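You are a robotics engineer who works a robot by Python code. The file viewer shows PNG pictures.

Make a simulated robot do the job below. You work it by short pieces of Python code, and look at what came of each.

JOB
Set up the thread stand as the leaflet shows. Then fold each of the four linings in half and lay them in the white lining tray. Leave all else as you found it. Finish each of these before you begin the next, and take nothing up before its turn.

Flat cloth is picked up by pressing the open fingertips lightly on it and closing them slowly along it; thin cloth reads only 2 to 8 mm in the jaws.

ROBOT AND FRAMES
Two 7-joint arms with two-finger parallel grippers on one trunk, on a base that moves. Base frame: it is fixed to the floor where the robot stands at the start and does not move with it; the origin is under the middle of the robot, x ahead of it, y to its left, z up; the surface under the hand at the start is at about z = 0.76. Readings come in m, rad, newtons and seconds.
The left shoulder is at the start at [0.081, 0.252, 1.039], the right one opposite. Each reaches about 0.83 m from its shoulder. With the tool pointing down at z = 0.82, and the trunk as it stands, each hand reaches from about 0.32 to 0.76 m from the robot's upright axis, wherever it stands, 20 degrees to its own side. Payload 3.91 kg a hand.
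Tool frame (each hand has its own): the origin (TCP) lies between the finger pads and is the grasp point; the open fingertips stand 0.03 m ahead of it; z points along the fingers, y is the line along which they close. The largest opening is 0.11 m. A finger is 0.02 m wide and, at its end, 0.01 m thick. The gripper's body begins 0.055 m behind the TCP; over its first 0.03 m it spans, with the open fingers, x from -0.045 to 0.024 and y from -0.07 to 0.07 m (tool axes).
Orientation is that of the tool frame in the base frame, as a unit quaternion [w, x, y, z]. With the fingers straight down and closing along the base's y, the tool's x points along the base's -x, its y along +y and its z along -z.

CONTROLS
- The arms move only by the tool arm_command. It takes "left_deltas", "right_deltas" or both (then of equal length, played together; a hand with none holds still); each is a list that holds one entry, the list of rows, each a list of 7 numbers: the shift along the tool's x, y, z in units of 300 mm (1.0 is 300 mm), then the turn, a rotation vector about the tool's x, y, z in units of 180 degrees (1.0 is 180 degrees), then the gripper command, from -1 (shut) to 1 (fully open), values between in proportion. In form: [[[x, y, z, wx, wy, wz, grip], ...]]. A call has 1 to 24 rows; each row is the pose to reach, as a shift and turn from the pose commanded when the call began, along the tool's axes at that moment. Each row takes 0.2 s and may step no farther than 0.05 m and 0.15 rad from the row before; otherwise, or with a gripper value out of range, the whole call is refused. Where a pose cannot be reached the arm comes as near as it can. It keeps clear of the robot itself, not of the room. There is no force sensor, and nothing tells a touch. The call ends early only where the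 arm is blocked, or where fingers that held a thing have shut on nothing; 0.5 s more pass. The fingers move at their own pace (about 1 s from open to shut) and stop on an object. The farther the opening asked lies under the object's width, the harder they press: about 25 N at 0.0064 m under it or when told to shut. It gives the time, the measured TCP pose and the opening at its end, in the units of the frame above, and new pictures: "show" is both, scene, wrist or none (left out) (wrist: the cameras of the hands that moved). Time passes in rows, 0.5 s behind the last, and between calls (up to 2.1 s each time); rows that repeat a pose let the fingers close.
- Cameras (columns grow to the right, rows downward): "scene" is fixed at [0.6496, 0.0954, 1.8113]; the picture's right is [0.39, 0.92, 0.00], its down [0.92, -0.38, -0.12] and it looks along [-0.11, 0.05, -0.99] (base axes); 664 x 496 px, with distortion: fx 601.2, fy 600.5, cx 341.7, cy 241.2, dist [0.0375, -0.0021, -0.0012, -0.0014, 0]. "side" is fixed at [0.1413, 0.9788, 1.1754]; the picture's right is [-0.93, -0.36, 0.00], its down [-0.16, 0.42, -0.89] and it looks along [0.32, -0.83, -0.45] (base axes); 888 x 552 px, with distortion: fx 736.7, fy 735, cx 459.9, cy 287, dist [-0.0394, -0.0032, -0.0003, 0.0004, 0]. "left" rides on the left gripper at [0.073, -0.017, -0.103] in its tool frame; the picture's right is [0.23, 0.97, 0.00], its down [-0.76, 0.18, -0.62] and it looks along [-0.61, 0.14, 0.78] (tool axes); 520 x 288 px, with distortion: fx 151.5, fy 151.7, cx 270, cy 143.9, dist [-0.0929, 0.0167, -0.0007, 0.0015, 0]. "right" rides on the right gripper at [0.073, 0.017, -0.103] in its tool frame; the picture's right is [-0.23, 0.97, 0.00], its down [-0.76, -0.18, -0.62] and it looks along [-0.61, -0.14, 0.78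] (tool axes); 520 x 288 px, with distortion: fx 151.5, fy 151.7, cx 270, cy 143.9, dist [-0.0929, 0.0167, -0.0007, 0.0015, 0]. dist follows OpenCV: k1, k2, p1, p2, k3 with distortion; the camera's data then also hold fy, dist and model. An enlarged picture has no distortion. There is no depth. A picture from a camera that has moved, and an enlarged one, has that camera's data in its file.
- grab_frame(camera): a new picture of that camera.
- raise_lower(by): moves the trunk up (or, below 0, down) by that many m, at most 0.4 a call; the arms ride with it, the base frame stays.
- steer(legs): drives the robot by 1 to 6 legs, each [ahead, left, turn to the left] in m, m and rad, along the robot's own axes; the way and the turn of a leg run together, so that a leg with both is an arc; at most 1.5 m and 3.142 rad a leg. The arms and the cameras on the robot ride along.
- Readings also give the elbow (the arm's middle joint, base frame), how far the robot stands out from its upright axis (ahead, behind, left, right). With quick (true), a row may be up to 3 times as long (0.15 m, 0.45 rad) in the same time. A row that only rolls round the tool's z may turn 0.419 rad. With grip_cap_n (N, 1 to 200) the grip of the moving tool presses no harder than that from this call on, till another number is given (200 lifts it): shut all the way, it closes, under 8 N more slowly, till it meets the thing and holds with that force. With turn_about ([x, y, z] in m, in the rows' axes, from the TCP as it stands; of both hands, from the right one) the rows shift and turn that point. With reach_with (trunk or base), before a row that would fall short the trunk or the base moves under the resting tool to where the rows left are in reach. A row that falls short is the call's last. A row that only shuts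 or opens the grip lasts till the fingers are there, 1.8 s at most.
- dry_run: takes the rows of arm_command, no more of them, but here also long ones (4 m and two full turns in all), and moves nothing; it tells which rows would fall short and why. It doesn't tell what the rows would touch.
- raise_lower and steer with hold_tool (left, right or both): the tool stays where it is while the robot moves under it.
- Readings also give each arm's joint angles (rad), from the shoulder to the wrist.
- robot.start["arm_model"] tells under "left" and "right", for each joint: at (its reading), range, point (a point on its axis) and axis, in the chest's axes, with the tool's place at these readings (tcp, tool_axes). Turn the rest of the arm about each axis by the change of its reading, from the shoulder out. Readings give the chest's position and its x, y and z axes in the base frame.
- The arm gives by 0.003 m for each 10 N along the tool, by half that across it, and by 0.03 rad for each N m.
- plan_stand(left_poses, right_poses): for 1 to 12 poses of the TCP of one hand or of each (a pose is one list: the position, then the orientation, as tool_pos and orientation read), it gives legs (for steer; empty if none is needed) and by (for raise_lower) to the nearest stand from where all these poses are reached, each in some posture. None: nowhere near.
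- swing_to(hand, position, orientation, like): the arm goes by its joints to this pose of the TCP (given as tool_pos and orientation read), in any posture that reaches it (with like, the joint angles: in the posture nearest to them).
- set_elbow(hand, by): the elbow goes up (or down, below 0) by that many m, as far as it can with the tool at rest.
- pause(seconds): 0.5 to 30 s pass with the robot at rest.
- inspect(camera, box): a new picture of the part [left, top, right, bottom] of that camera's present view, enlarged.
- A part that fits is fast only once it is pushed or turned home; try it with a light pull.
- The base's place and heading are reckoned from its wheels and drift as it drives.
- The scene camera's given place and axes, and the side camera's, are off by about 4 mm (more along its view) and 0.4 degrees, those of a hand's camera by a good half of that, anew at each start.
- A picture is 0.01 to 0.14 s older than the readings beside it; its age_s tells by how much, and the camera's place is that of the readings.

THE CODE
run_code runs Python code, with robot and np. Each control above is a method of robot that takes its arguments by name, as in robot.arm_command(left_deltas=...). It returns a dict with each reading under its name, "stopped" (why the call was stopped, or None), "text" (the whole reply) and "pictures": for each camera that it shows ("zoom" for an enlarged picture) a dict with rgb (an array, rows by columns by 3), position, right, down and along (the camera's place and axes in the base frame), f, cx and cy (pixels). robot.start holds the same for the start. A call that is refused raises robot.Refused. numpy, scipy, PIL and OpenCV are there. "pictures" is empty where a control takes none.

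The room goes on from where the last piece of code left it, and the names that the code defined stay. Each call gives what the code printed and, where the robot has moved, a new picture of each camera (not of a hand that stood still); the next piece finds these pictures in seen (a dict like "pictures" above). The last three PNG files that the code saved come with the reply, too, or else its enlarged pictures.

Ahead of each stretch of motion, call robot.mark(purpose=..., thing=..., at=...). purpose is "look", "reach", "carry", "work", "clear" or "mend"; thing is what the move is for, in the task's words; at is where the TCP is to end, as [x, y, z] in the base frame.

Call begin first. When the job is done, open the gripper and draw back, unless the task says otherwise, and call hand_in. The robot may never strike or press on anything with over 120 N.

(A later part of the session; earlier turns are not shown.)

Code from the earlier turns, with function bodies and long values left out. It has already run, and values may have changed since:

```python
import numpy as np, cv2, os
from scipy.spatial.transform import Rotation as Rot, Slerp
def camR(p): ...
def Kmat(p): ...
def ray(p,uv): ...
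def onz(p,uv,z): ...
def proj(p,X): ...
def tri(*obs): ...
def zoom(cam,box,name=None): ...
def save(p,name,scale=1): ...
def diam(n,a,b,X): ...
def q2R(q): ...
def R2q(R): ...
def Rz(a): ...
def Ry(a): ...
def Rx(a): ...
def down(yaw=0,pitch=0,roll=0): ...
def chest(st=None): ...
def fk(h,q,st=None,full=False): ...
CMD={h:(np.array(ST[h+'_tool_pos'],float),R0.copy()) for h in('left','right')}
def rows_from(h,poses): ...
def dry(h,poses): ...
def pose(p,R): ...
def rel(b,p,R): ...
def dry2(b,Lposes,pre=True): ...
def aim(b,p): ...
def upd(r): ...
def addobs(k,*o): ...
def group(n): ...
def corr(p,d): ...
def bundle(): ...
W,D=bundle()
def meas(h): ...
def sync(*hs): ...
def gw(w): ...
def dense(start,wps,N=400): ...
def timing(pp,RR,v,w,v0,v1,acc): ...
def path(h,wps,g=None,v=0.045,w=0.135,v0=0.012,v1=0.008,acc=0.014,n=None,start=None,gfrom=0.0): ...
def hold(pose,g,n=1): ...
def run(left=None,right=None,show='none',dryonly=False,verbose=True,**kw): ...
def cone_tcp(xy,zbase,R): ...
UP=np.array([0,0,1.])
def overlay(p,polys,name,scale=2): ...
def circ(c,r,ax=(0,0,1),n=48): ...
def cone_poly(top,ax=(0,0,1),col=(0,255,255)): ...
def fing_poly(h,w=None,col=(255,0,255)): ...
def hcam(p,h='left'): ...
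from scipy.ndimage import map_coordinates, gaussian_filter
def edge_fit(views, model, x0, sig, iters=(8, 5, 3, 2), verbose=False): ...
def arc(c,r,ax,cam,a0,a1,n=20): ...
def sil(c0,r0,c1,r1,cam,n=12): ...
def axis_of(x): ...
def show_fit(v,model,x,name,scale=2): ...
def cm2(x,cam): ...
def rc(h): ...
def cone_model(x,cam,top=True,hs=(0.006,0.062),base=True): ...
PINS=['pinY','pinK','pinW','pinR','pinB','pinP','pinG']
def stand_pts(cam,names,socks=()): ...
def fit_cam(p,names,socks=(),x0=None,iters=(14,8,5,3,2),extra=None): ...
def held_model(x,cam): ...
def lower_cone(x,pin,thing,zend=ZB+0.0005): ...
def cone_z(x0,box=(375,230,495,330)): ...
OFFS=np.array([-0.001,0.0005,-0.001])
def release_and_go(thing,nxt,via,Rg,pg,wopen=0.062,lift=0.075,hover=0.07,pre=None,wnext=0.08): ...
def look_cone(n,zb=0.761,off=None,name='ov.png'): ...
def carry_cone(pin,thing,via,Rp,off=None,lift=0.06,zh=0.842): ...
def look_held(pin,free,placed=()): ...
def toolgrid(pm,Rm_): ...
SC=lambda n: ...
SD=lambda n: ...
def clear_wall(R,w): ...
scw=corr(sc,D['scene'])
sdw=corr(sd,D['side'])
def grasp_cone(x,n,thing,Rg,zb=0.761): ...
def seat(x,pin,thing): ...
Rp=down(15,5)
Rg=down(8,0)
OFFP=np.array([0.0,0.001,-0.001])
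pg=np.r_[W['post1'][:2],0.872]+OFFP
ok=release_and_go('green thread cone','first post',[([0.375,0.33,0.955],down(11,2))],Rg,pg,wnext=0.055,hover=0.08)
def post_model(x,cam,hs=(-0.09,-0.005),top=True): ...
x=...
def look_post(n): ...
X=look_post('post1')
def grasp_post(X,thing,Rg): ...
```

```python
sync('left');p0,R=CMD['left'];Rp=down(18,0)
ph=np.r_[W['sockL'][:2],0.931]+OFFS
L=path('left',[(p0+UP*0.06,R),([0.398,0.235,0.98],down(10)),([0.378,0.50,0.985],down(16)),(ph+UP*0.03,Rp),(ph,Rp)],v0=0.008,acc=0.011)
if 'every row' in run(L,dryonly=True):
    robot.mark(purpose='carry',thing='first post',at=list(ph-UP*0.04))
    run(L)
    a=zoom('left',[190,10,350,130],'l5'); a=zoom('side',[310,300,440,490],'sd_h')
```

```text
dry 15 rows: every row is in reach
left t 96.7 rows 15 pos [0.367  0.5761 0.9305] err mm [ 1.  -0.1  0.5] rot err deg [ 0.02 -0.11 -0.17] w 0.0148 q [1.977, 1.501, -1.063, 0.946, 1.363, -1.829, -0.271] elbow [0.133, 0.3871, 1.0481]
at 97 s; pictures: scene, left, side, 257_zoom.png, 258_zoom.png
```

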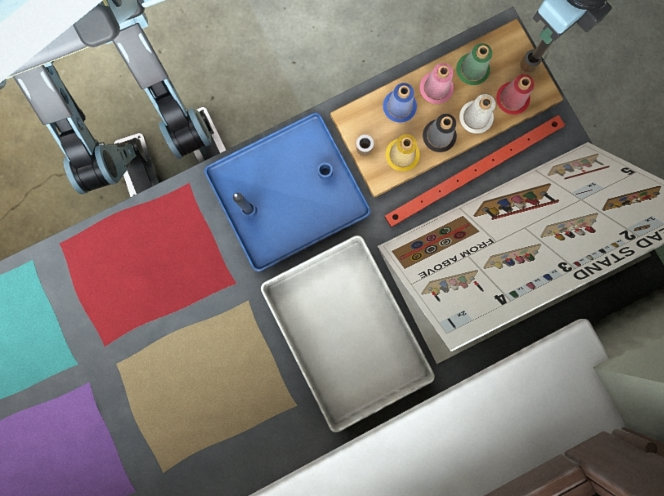

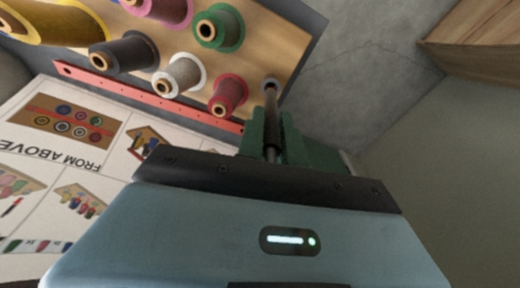

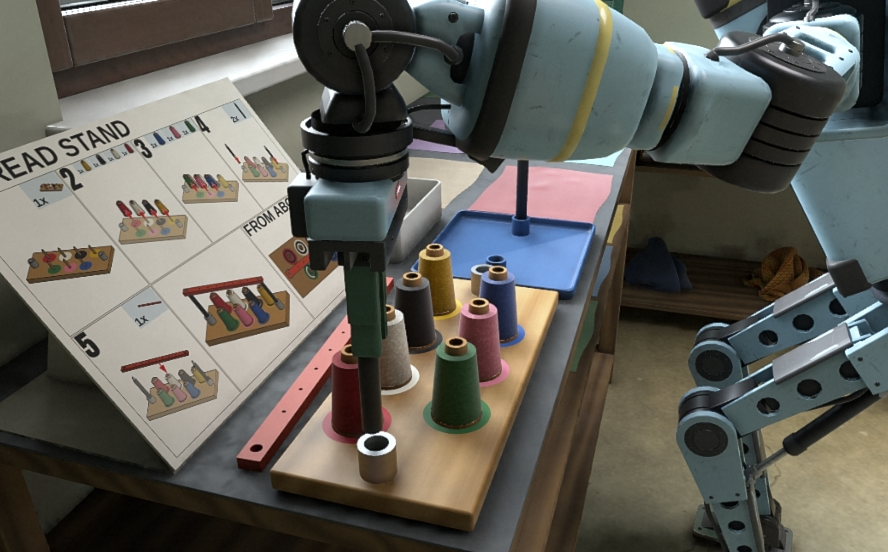

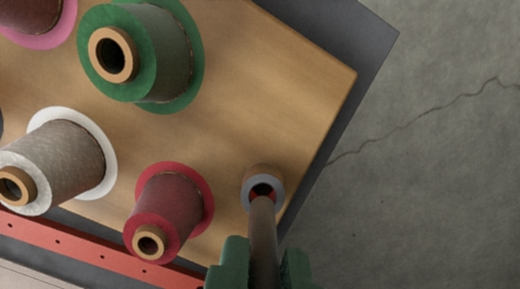

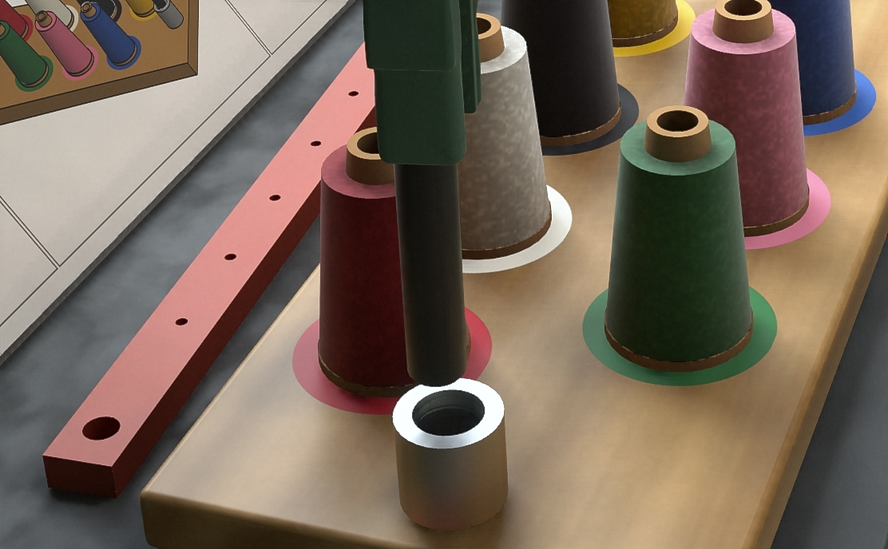

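```python
def heldpost_model(x,cam):
    b=x[:3];a=axis_of(x)
    o=sil(b+a*0.006,0.008,b+a*0.06,0.008,cam,24)
    if cam['rgb'].shape[1]>800: o.append(arc(b,0.0062,a,cam,-50,50,10))
    return o
def sock_model(x,cam): return [arc(x[:3],0.015,UP,cam,-120,120,30),arc(x[:3],0.0099,UP,cam,-120,120,30)]
def look_heldpost(sock,use=('side','scene','left')):
    pm,Rm_=meas('left');views=[]
    u=proj(sdw,W[sock]+UP*0.03);v1=corr(zoom('side',[u[0]-70,u[1]-50,u[0]+70,u[1]+50]),D['side'])
    u=proj(scw,W[sock]+UP*0.03);v2=corr(zoom('scene',[u[0]-55,max(u[1]-41,0),u[0]+55,u[1]+41]),D['scene'])
    v3=hcam(zoom('left',[226,62,314,112]))
    for nm,v in(('side',v1),('scene',v2),('left',v3)):
        if nm not in use: continue
        d=np.array(v['position'])-W[sock];sg=[.003,.003,.0001]
        y,e=edge_fit([v],sock_model,W[sock].copy(),sg,iters=(10,6,3,2) if nm=='left' else (4,2));print(nm,'socket shift',(y-W[sock])*1000,e)
        views.append(corr(v,np.r_[W[sock]-y,0,0,0]))
    b0=pm+0.107*Rm_[:,2]+[0.001,-0.001,0.001]
    x,e=edge_fit(views,heldpost_model,np.r_[b0,0,0],[.004,.004,.004,.03,.03],iters=(14,8,5,3,2));print('post',x,e,'to socket mm',(W[sock]-x[:3])*1000)
    for i,v in enumerate(views): overlay(v,[(q,(0,255,255)) for q in heldpost_model(x,v)+sock_model(W[sock],v)],'ov%d.png'%(i+1),2 if v['rgb'].shape[1]<600 else 1)
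    return x
x=look_heldpost('sockL')
```

```text
side socket shift [ 0.0789 -0.0925 -0.0192] 0.27649458879939376
scene socket shift [-0.0665 -0.1067 -0.001 ] 0.0417479619789632
left socket shift [-1.6257 -1.0953 -0.0106] 0.2331945997627083
post [ 0.369   0.5765  0.8235 -0.0083  0.0006] 0.2091660427213178 to socket mm [ -1.9716  -0.7943 -13.3018]
at 97 s; pictures: ov1.png, ov2.png, ov3.png
```

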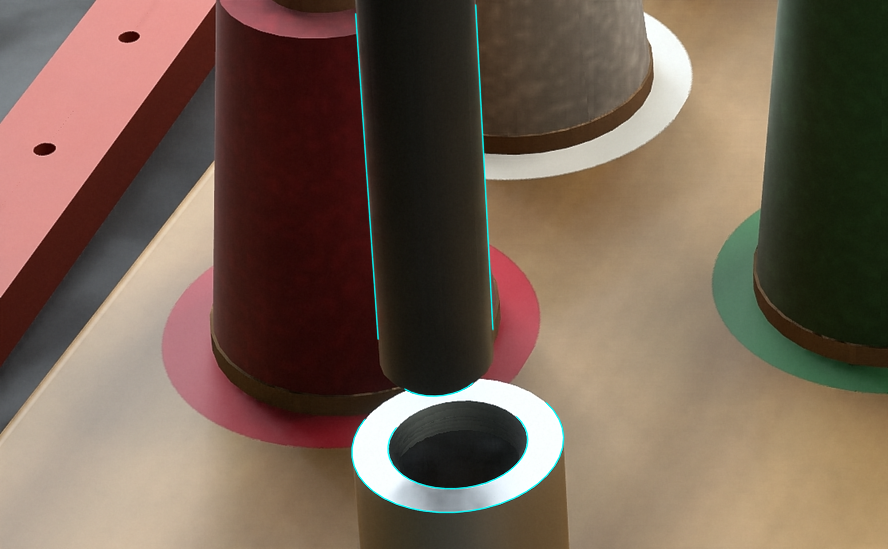

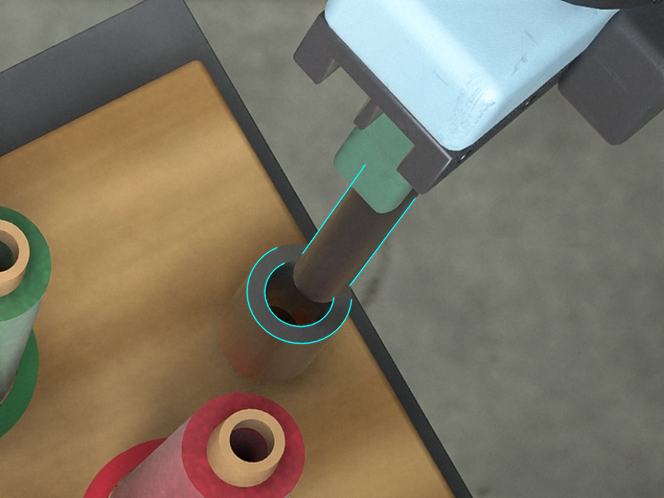

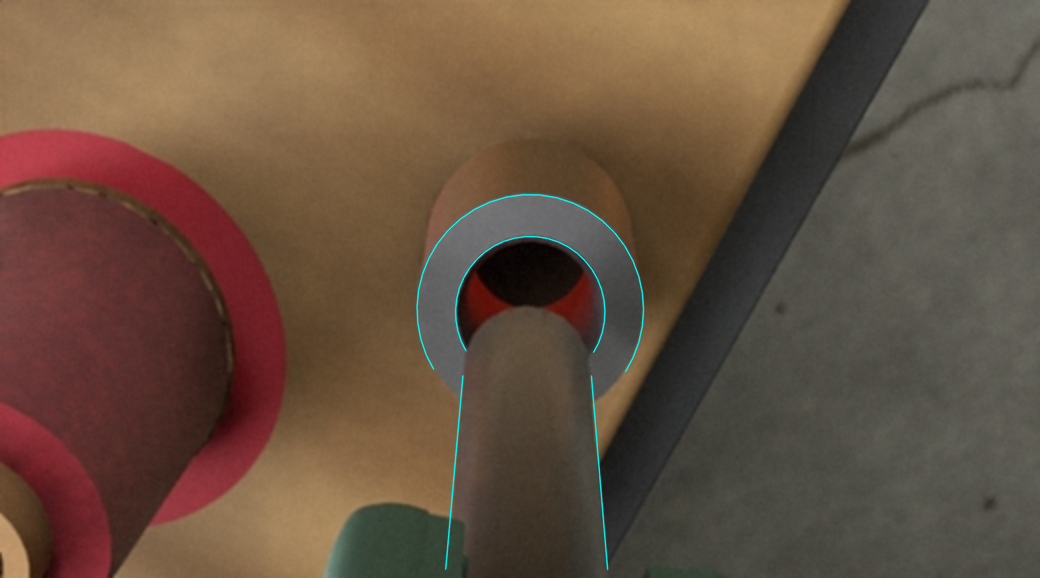

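```python
def lower_post(x,sock,thing,zend=0.7835):
    sync('left');p0,R=CMD['left'];a=axis_of(x)
    d=np.r_[W[sock][:2]-x[:2],0];dz=x[2]-zend;gap=x[2]-W[sock][2]
    Rf=Rot.from_rotvec(np.cross(a,UP)).as_matrix();base=p0+0.107*R[:,2]
    ps=lambda z:(base+d-UP*z+Rf@(p0-base),Rf@R,-1)
    zs=[max(gap-0.006,0.001),gap+0.002]+list(np.linspace(gap+0.002,dz,4)[1:])
    L=[ps(z) for z in zs]
    robot.mark(purpose='carry',thing=thing,at=list(L[-1][0]))
    run(L);print('bottom now about',x[2]+meas('left')[0][2]-p0[2]);return x[2]-p0[2]
dzb=lower_post(x,'sockL','first post')
a=zoom('side',[310,350,440,490],'sd_h')
```

```text
left t 97.9 rows 5 pos [0.3659 0.575  0.8909] err mm [-0.  -0.2  0.4] rot err deg [ 0.12  0.02 -0.  ] w 0.0148 q [1.866, 1.536, -1.117, 0.99, 1.464, -1.705, -0.241] elbow [0.1231, 0.389, 1.0438]
bottom now about 0.7839372522598026
at 98 s; pictures: scene, left, side, 264_zoom.png
```

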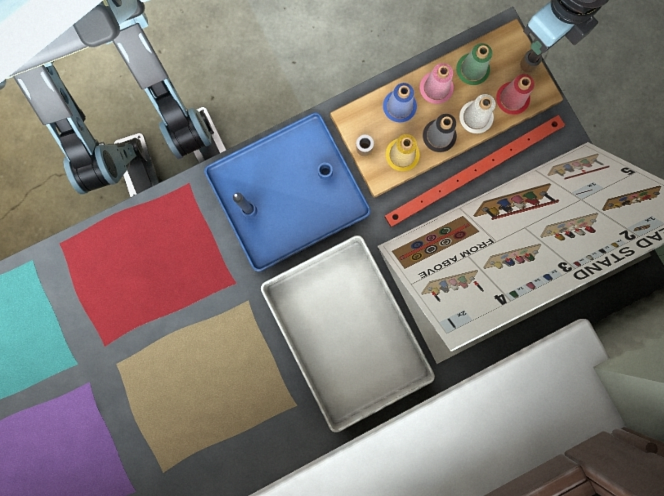

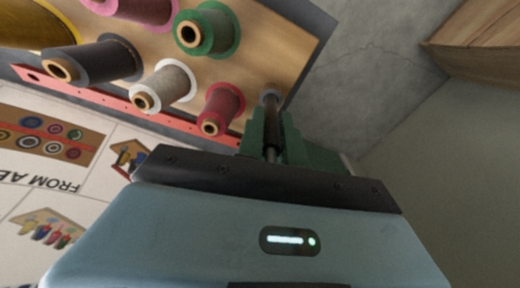

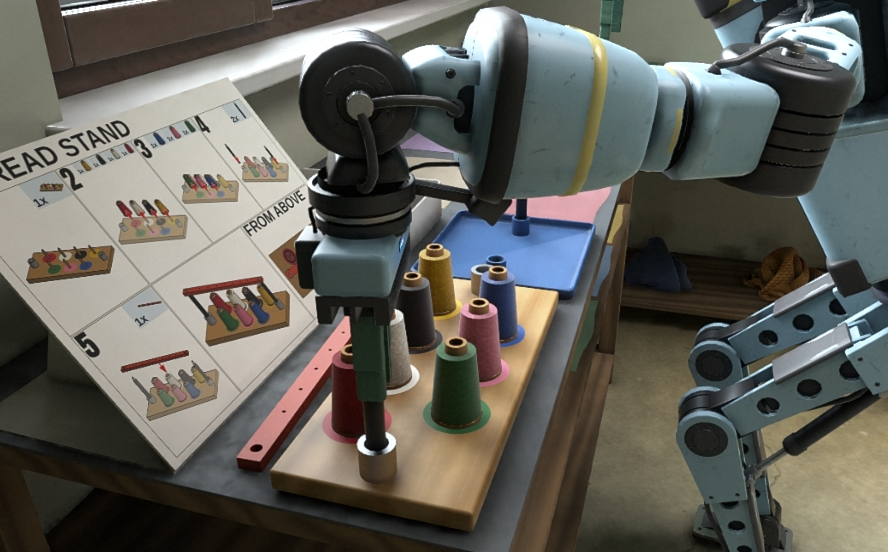

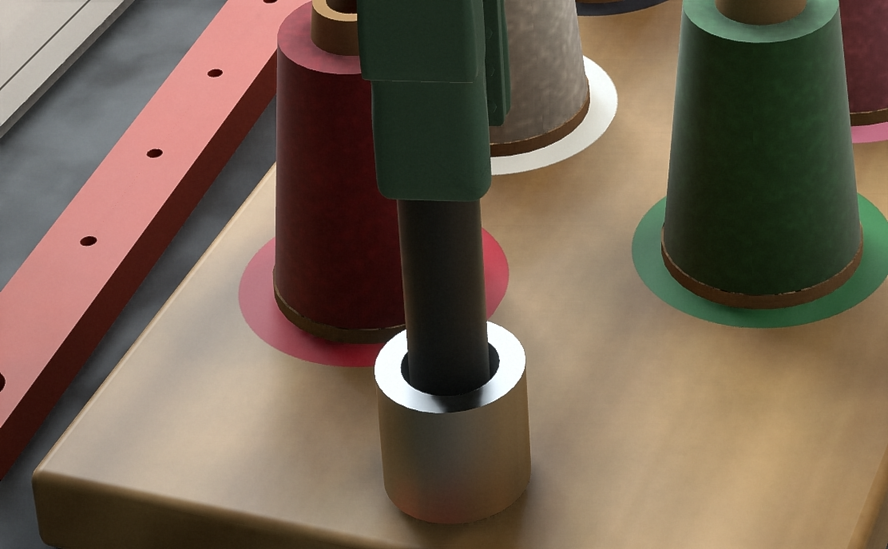

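```python
p0,R=CMD['left']
robot.mark(purpose='work',thing='first post',at=list(p0-UP*0.01))
a=zoom('left',[226,100,314,170],'la')
run([(p0-UP*0.005,R,-1),(p0-UP*0.010,R,-1)]);print('bottom',meas('left')[0][2]+dzb)
a=zoom('left',[226,100,314,170],'lb')
a=zoom('side',[310,350,440,490],'sd_h')
```

```text
left t 98.7 rows 2 pos [0.3652 0.5745 0.889 ] err mm [-0.7 -0.7  8.5] rot err deg [ 0.3  -0.42  0.11] w 0.0148 q [1.852, 1.541, -1.119, 0.99, 1.478, -1.686, -0.241] elbow [0.1222, 0.3888, 1.044]
bottom 0.7820372522598025
at 99 s; pictures: scene, side, 266_zoom.png, 268_zoom.png, 269_zoom.png
```

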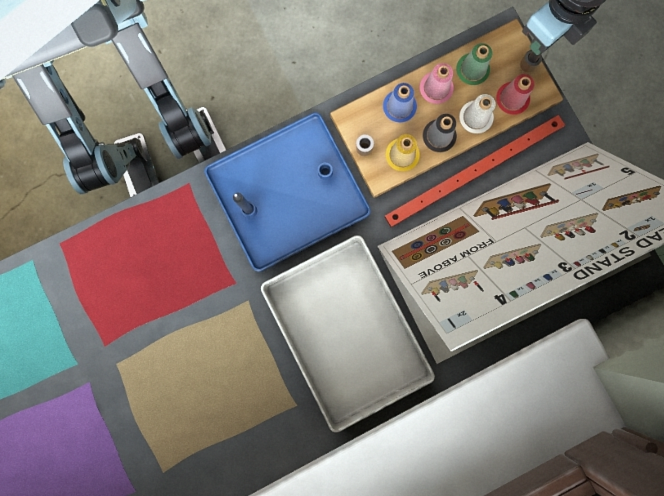

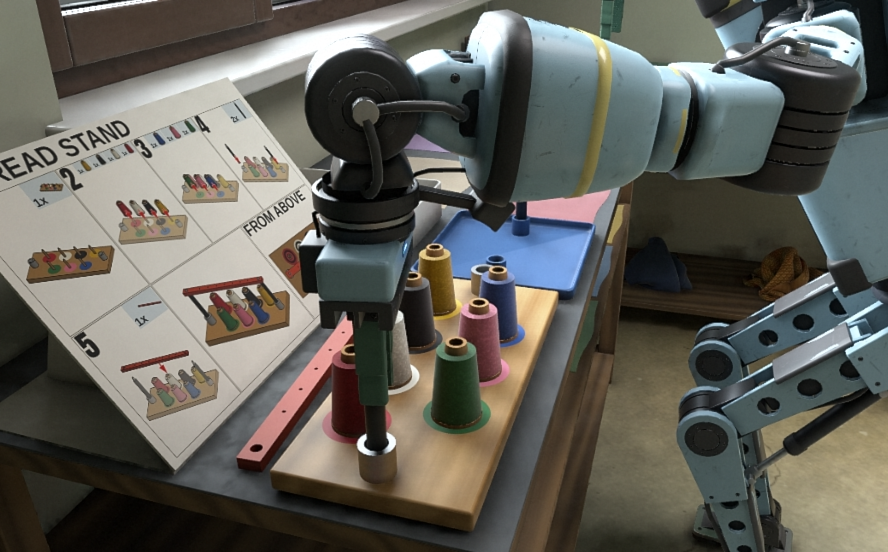

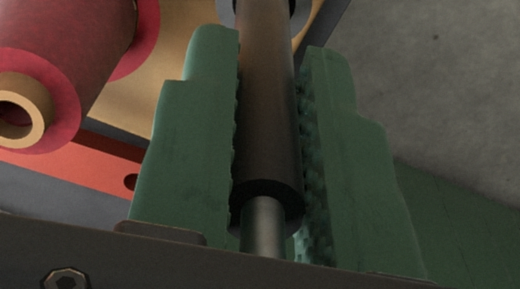

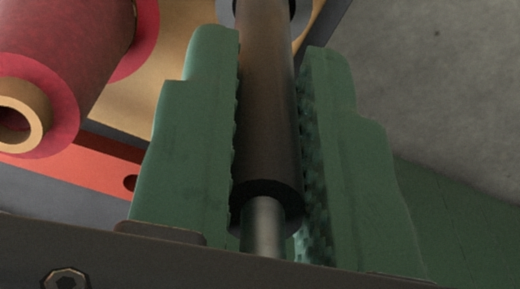

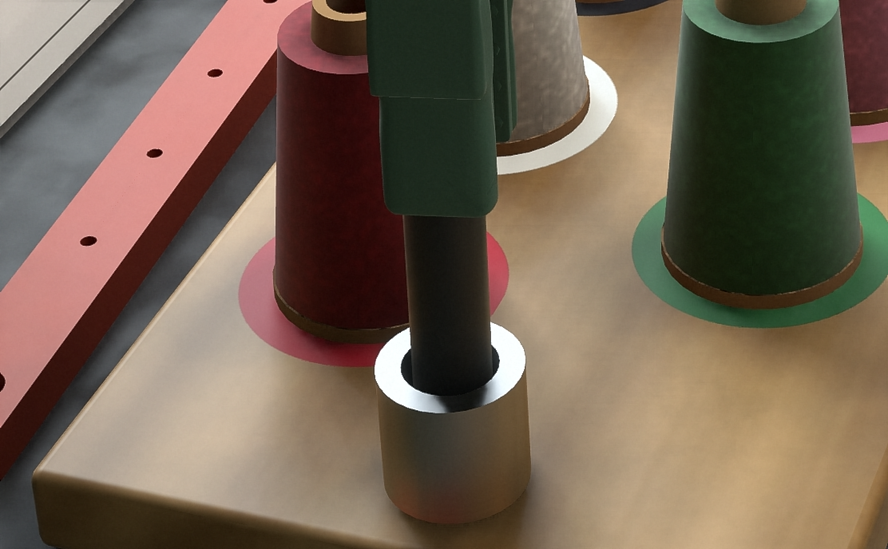

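```python
pc_=p0-UP*0.0012
robot.mark(purpose='work',thing='first post',at=list(pc_+UP*0.003))
run([(pc_+UP*0.003,R,-1)]);print('bottom',meas('left')[0][2]+dzb)
a=zoom('left',[226,100,314,170],'lb')
a=zoom('side',[310,350,440,490],'sd_h')
```

```text
left t 99.3 rows 1 pos [0.3654 0.5746 0.8932] err mm [-0.5 -0.6  0.9] rot err deg [ 0.14 -0.1  -0.  ] w 0.0148 q [1.861, 1.536, -1.107, 0.99, 1.461, -1.71, -0.243] elbow [0.1229, 0.3889, 1.0439]
bottom 0.7862372522598025
at 99 s; pictures: scene, left, side, 272_zoom.png, 273_zoom.png
```

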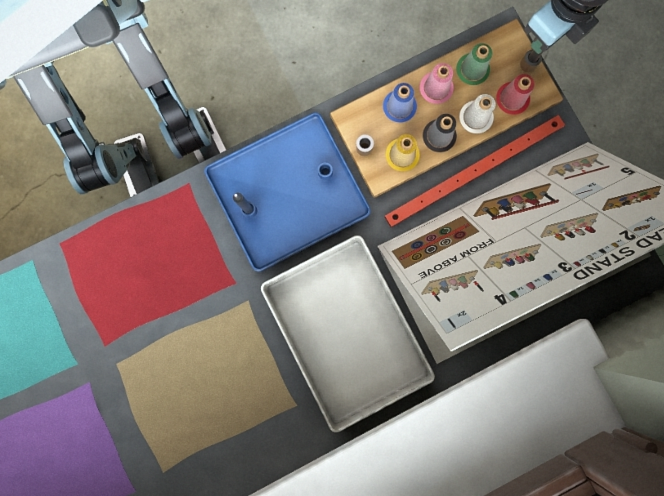

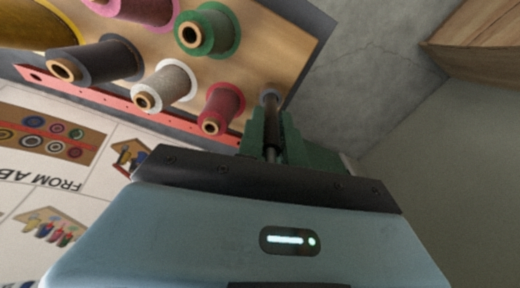

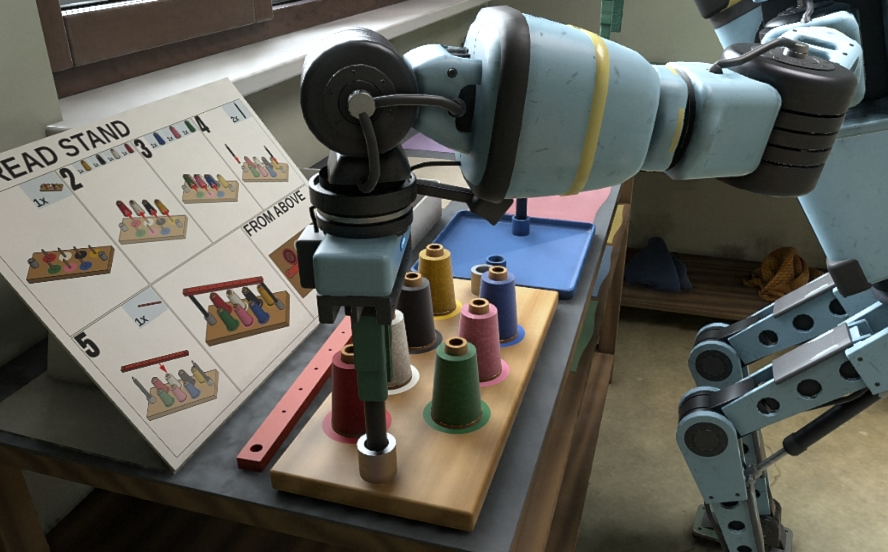

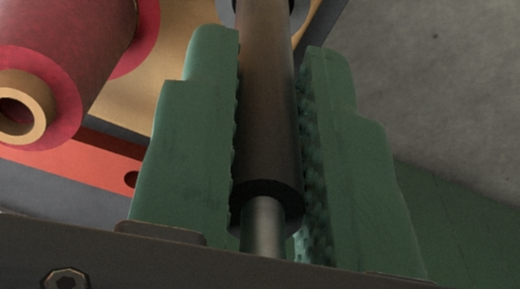

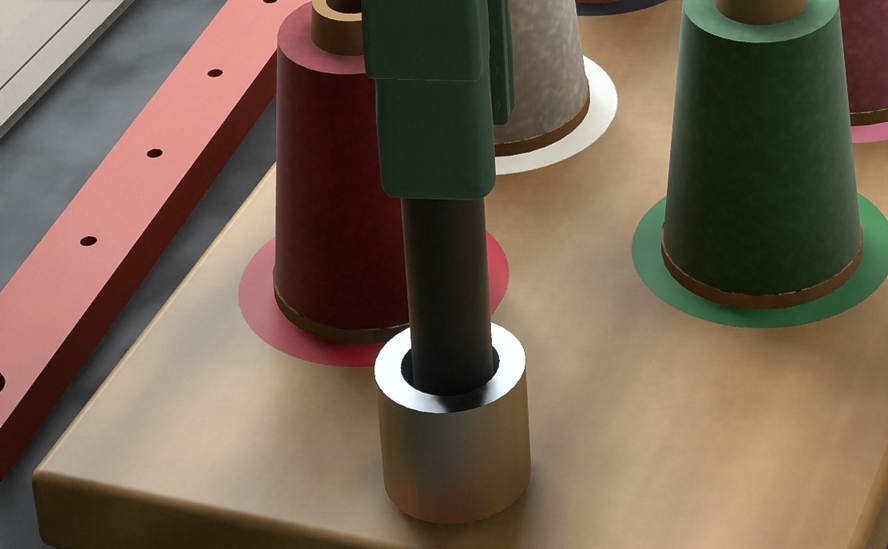

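```python
pc_=p0-UP*0.0018
robot.mark(purpose='work',thing='first post',at=list(pc_-UP*0.013))
run([(pc_+UP*z,R,-1) for z in (0.018,0.032,0.032,0.018,0.004,-0.005,-0.013,-0.013)]);print('bottom',meas('left')[0][2]+dzb)
a=zoom('left',[226,100,314,170],'la')
run([(pc_+UP*0.003,R,-1)]);print('bottom',meas('left')[0][2]+dzb)
a=zoom('left',[226,100,314,170],'lb')
a=zoom('side',[310,350,440,490],'sd_h')
```

```text
left t 101.0 rows 8 pos [0.3646 0.5741 0.8891] err mm [-1.3 -1.1 13.4] rot err deg [ 0.49 -0.86 -0.  ] w 0.0148 q [1.817, 1.548, -1.091, 1.0, 1.484, -1.676, -0.237] elbow [0.1191, 0.3891, 1.044]
bottom 0.7821372522598025
left t 101.7 rows 1 pos [0.3656 0.5751 0.892 ] err mm [-0.3 -0.1  0.3] rot err deg [ 0.14 -0.1  -0.  ] w 0.0148 q [1.829, 1.534, -1.075, 0.984, 1.459, -1.71, -0.244] elbow [0.1241, 0.389, 1.0429]
bottom 0.7850372522598025
at 102 s; pictures: scene, side, 276_zoom.png, 278_zoom.png, 279_zoom.png
```

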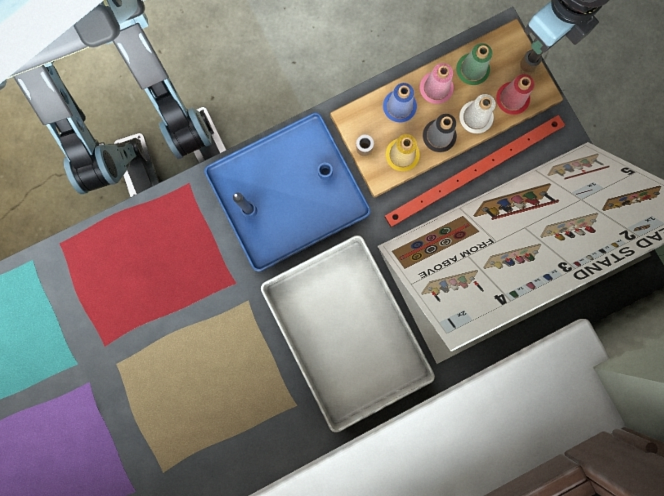

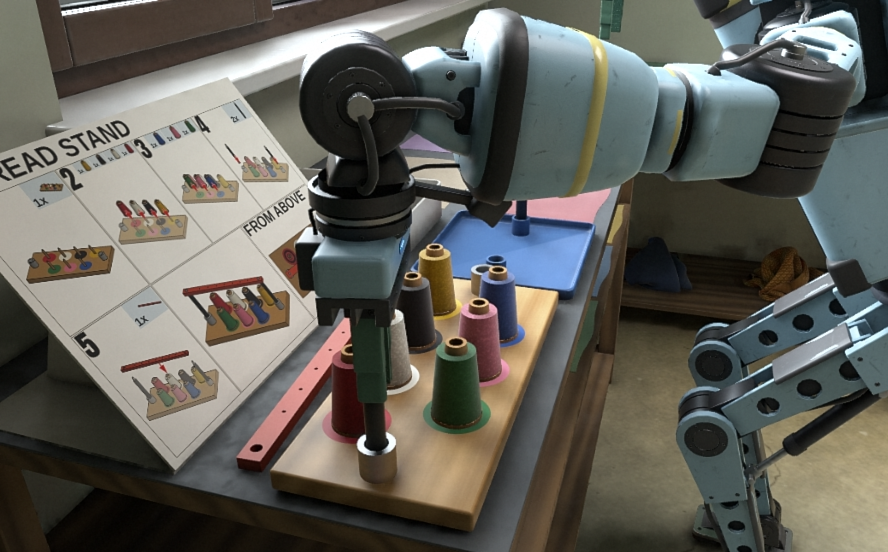

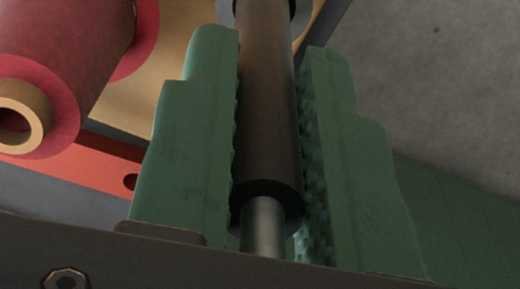

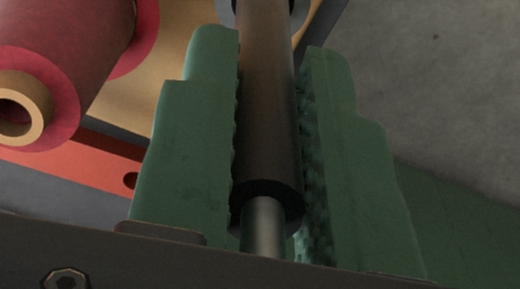

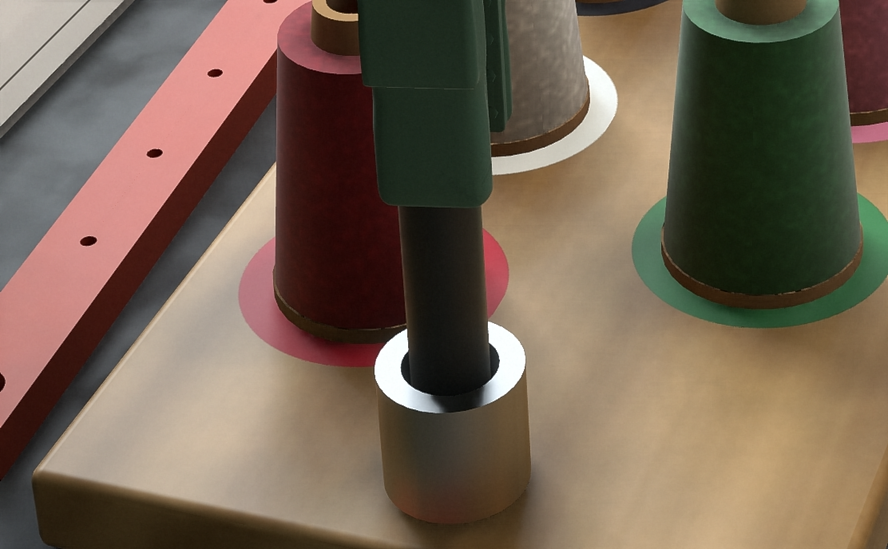

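```python
Rg=down(0,0); OFFP=np.array([0.0005,0.002,-0.001]); pg=np.r_[W['post2'][:2],0.872]+OFFP
ok=release_and_go('first post','second post',[([0.385,0.45,0.98],down(14,0)),([0.41,0.14,0.968],down(4,0))],Rg,pg,wopen=0.045,wnext=0.055,hover=0.08,lift=0.075,pre=pc_+UP*0.0)
if ok: X=look_post('post2')
```

```text
dry 19 rows: every row is in reach
left t 106.1 rows 17 pos [0.4195 0.0199 0.9496] err mm [ 0.5 -0.8 -1.4] rot err deg [0.11 0.23 0.11] w 0.0548 q [2.217, 0.897, -1.318, 2.161, 1.778, -1.801, 1.3] elbow [0.311, 0.2981, 1.065]
post2 [0.42   0.0206 0.9054] [ 1.4842  1.9036 -1.    ]
at 106 s; pictures: scene, left, side, ov3.png
```

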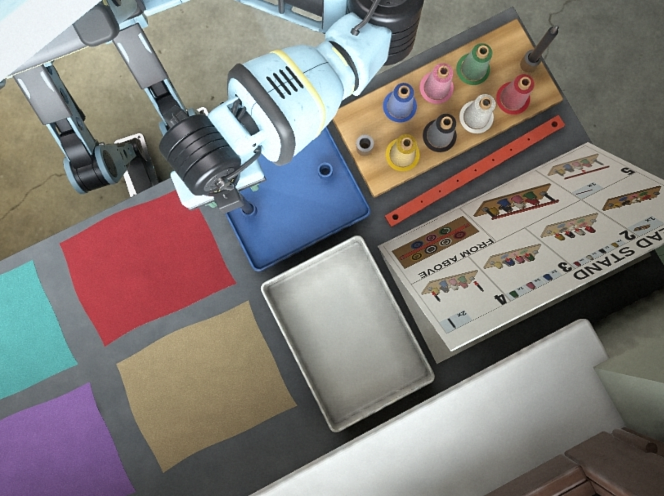

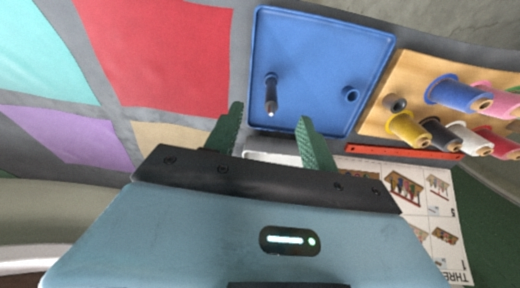

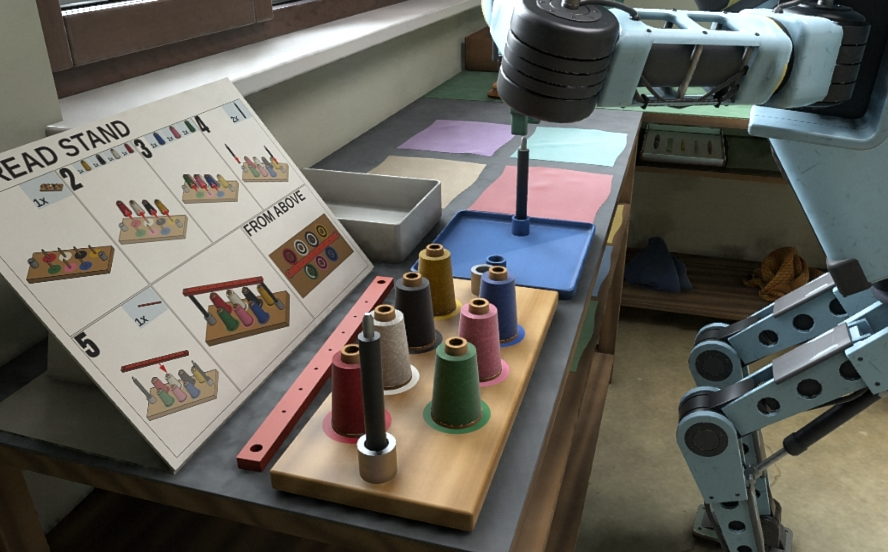

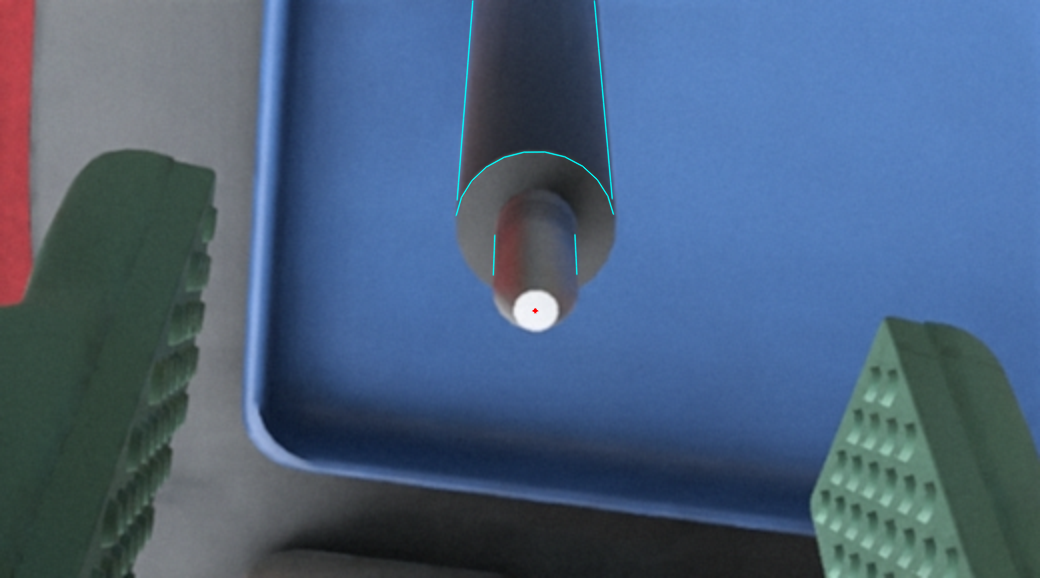

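```python
grasp_post(X,'second post',Rg)
sync('left');p0,R=CMD['left'];Rp=down(10,0)
ph=np.r_[W['sockR'][:2],0.931]+np.array([-0.001,0.0005,-0.001])
L=path('left',[(p0+UP*0.05,R),([0.408,0.11,0.948],down(4)),(ph+[0,-0.01,0.015],Rp),(ph,Rp)],v0=0.008,acc=0.011)
if 'every row' in run(L,dryonly=True):
    robot.mark(purpose='carry',thing='second post',at=list(ph-UP*0.04))
    run(L)
    x=look_heldpost('sockR',use=('side','left'))
```

```text
dry 5 rows: every row is in reach
left t 108.0 rows 5 pos [0.4208 0.0215 0.8717] err mm [0.8 0.9 0.7] rot err deg [-0.11 -0.23  0.11] w 0.0151 q [2.054, 0.93, -1.391, 2.211, 1.58, -1.682, 1.283] elbow [0.304, 0.3061, 1.0259]
dry 10 rows: every row is in reach
left t 110.4 rows 10 pos [0.3929 0.2475 0.9304] err mm [-0.5 -0.3  0.4] rot err deg [ 0.25 -0.21 -0.48] w 0.0151 q [2.096, 1.522, -1.255, 2.093, 1.695, -1.796, 0.754] elbow [0.1282, 0.3881, 1.048]
side socket shift [ 0.0824  0.0405 -0.0022] 0.19609647482683332
left socket shift [-0.7433  0.8002 -0.0065] 0.23288915429642584
post [ 0.3929  0.2467  0.8229 -0.0016 -0.002 ] 0.24832092684292098 to socket mm [  1.4858   0.552  -12.8334]
at 110 s; pictures: scene, left, side, ov1.png, ov2.png
```

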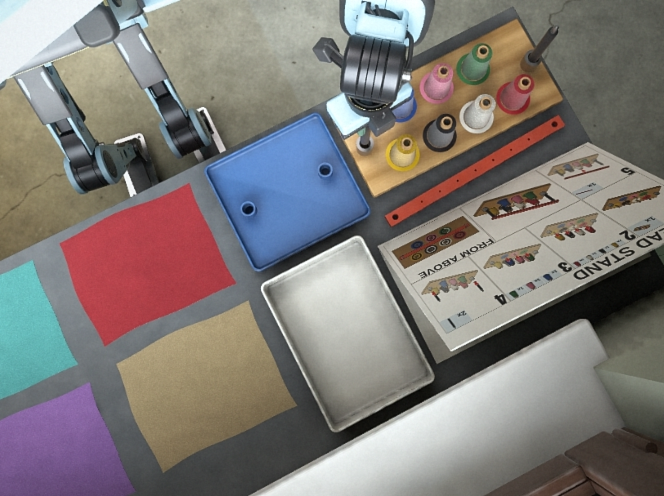

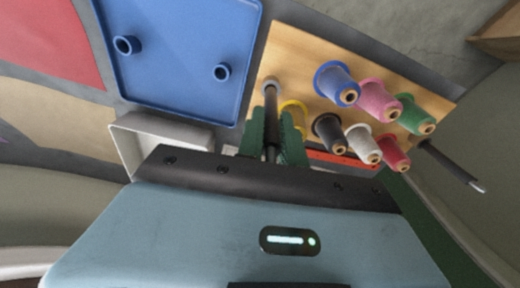

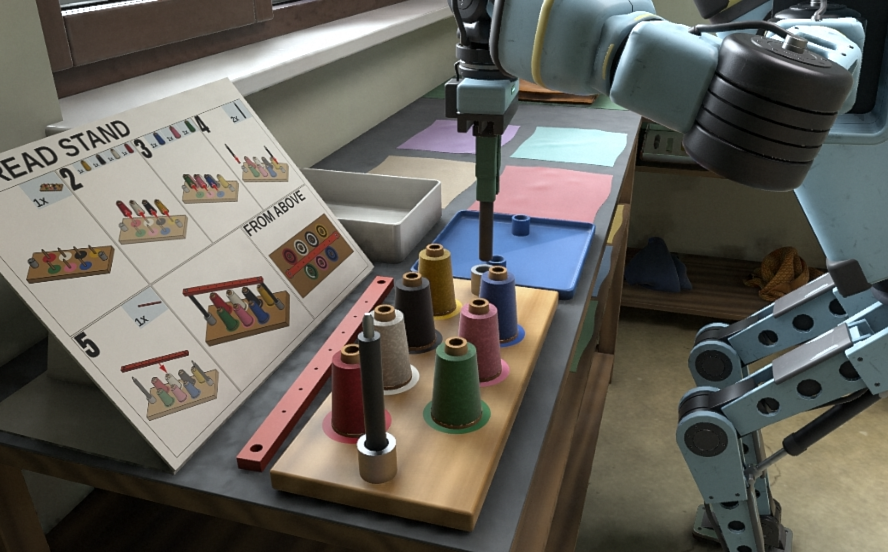

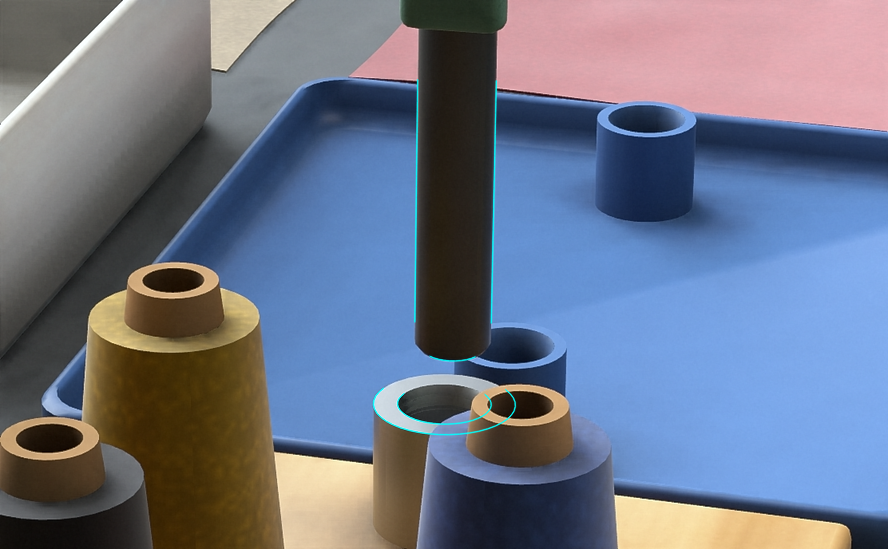

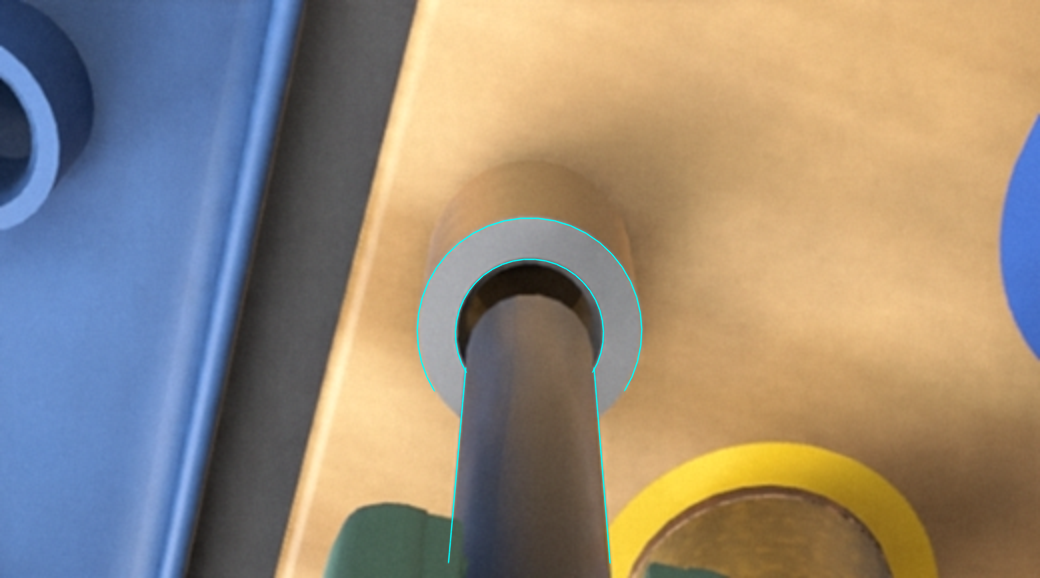

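```python
dzb=lower_post(x,'sockR','second post',zend=0.7745)
p0,R=CMD['left'];pc_=p0+UP*(meas('left')[0][2]-p0[2])
robot.mark(purpose='work',thing='second post',at=list(pc_+UP*0.003))
run([(pc_+UP*0.003,R,-1)]);print('bottom',meas('left')[0][2]+dzb)
a=zoom('left',[226,70,314,170],'lb')
a=zoom('scene',[380,190,490,240],'sc_bar1');a=zoom('scene',[490,100,600,160],'sc_bar2')
```

```text
left t 111.9 rows 5 pos [0.3949 0.2478 0.8892] err mm [ 0.3 -0.5  7.2] rot err deg [ 0.13 -0.32  0.47] w 0.0151 q [2.005, 1.541, -1.3, 2.112, 1.623, -1.674, 0.75] elbow [0.1219, 0.389, 1.0439]
bottom now about 0.7816886712429044
left t 112.6 rows 1 pos [0.3952 0.2479 0.8921] err mm [ 0.6 -0.4 -0.1] rot err deg [0.1  0.02 0.47] w 0.0151 q [2.009, 1.536, -1.29, 2.108, 1.632, -1.689, 0.752] elbow [0.1241, 0.3891, 1.0439]
bottom 0.7845886712429044
at 113 s; pictures: scene, left, side, 297_zoom.png, 298_zoom.png, 299_zoom.png
```

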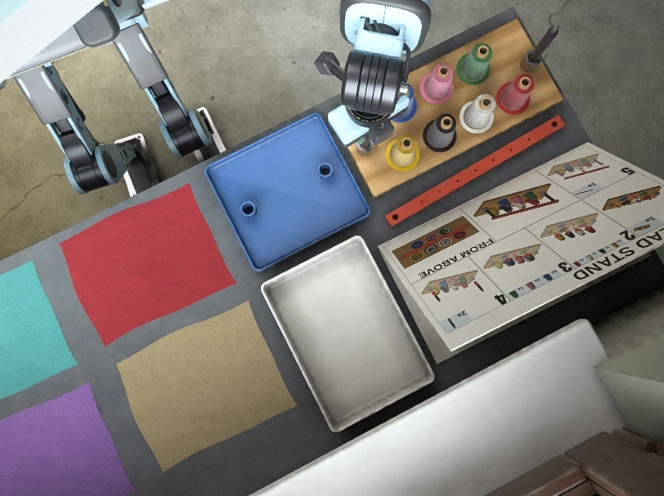

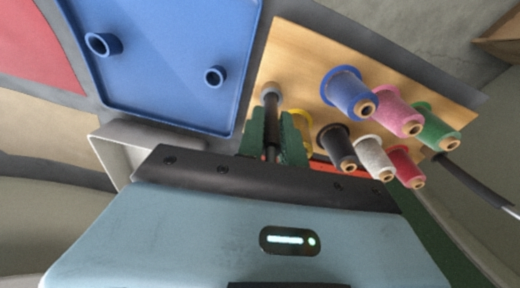

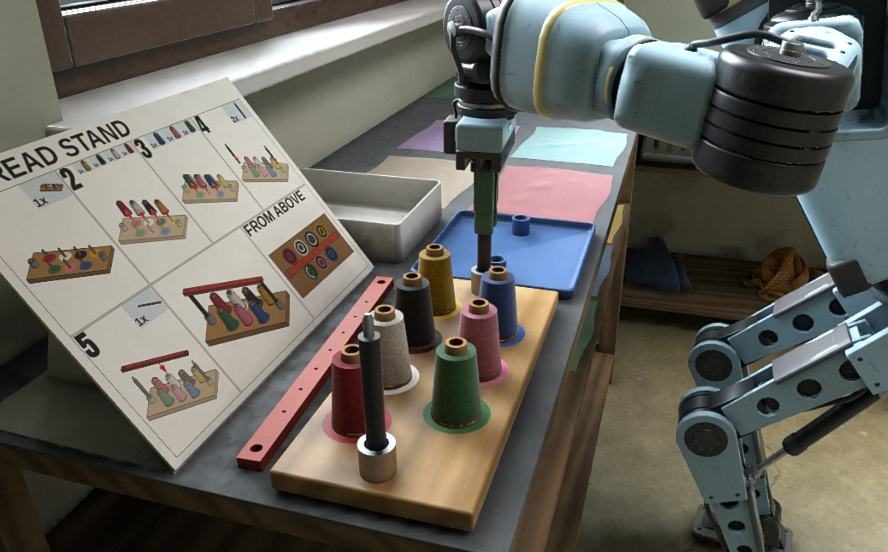

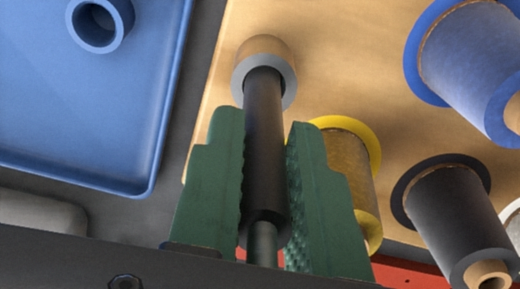

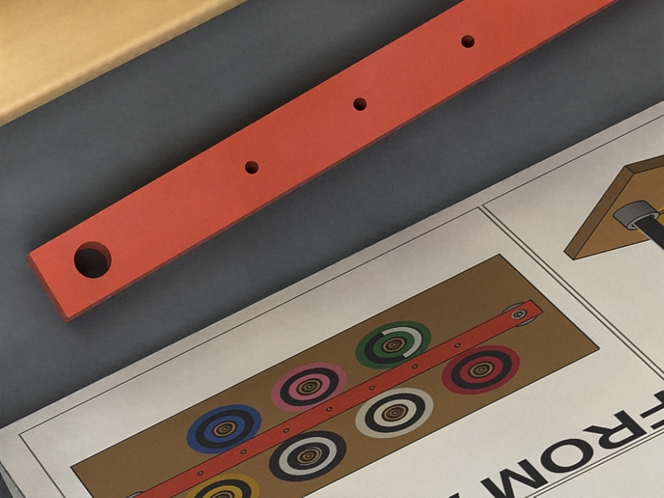

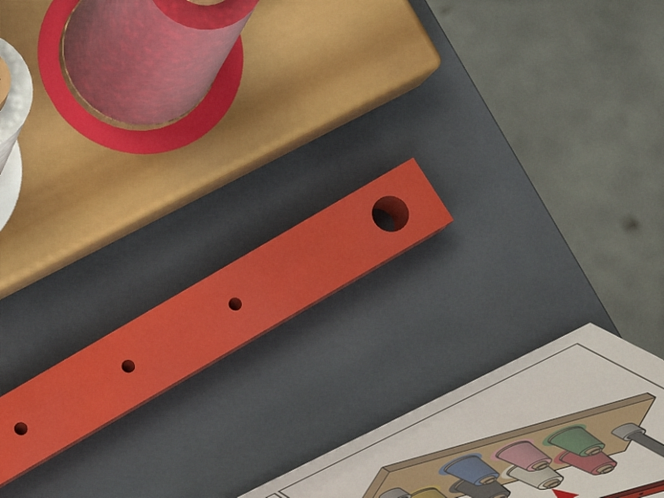

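```python
bc=(W['barL']+W['barR'])/2;db=W['barL']-W['barR'];yb=np.degrees(np.arctan2(db[1],db[0]));print(bc,yb)
Rg=down(yb,0); pg=np.r_[bc[:2],0.7935]+[0,0.001,0]
ok=release_and_go('second post','red guide bar',[([0.465,0.345,0.962],down(55,0)),(pg+[-0.002,-0.005,0.11],down(yb-5,0))],Rg,pg,wopen=0.045,wnext=0.042,hover=0.045,lift=0.078,pre=pc_+UP*0.0002)
if ok:
    a=zoom('left',[190,10,350,150],'l6'); b_=zoom('side',[240,250,440,420],'sd_h')
```

```text
[0.5054 0.4138 0.7722] 97.76683114501151
dry 18 rows: every row is in reach
left t 116.9 rows 16 pos [0.5047 0.4152 0.8375] err mm [-0.7  0.4 -1. ] rot err deg [-0.26  0.23  0.26] w 0.042 q [2.007, 1.297, -1.415, 1.241, 1.532, -1.576, 1.656] elbow [0.2001, 0.369, 1.0289]
at 117 s; pictures: scene, left, side, 304_zoom.png, 305_zoom.png
```

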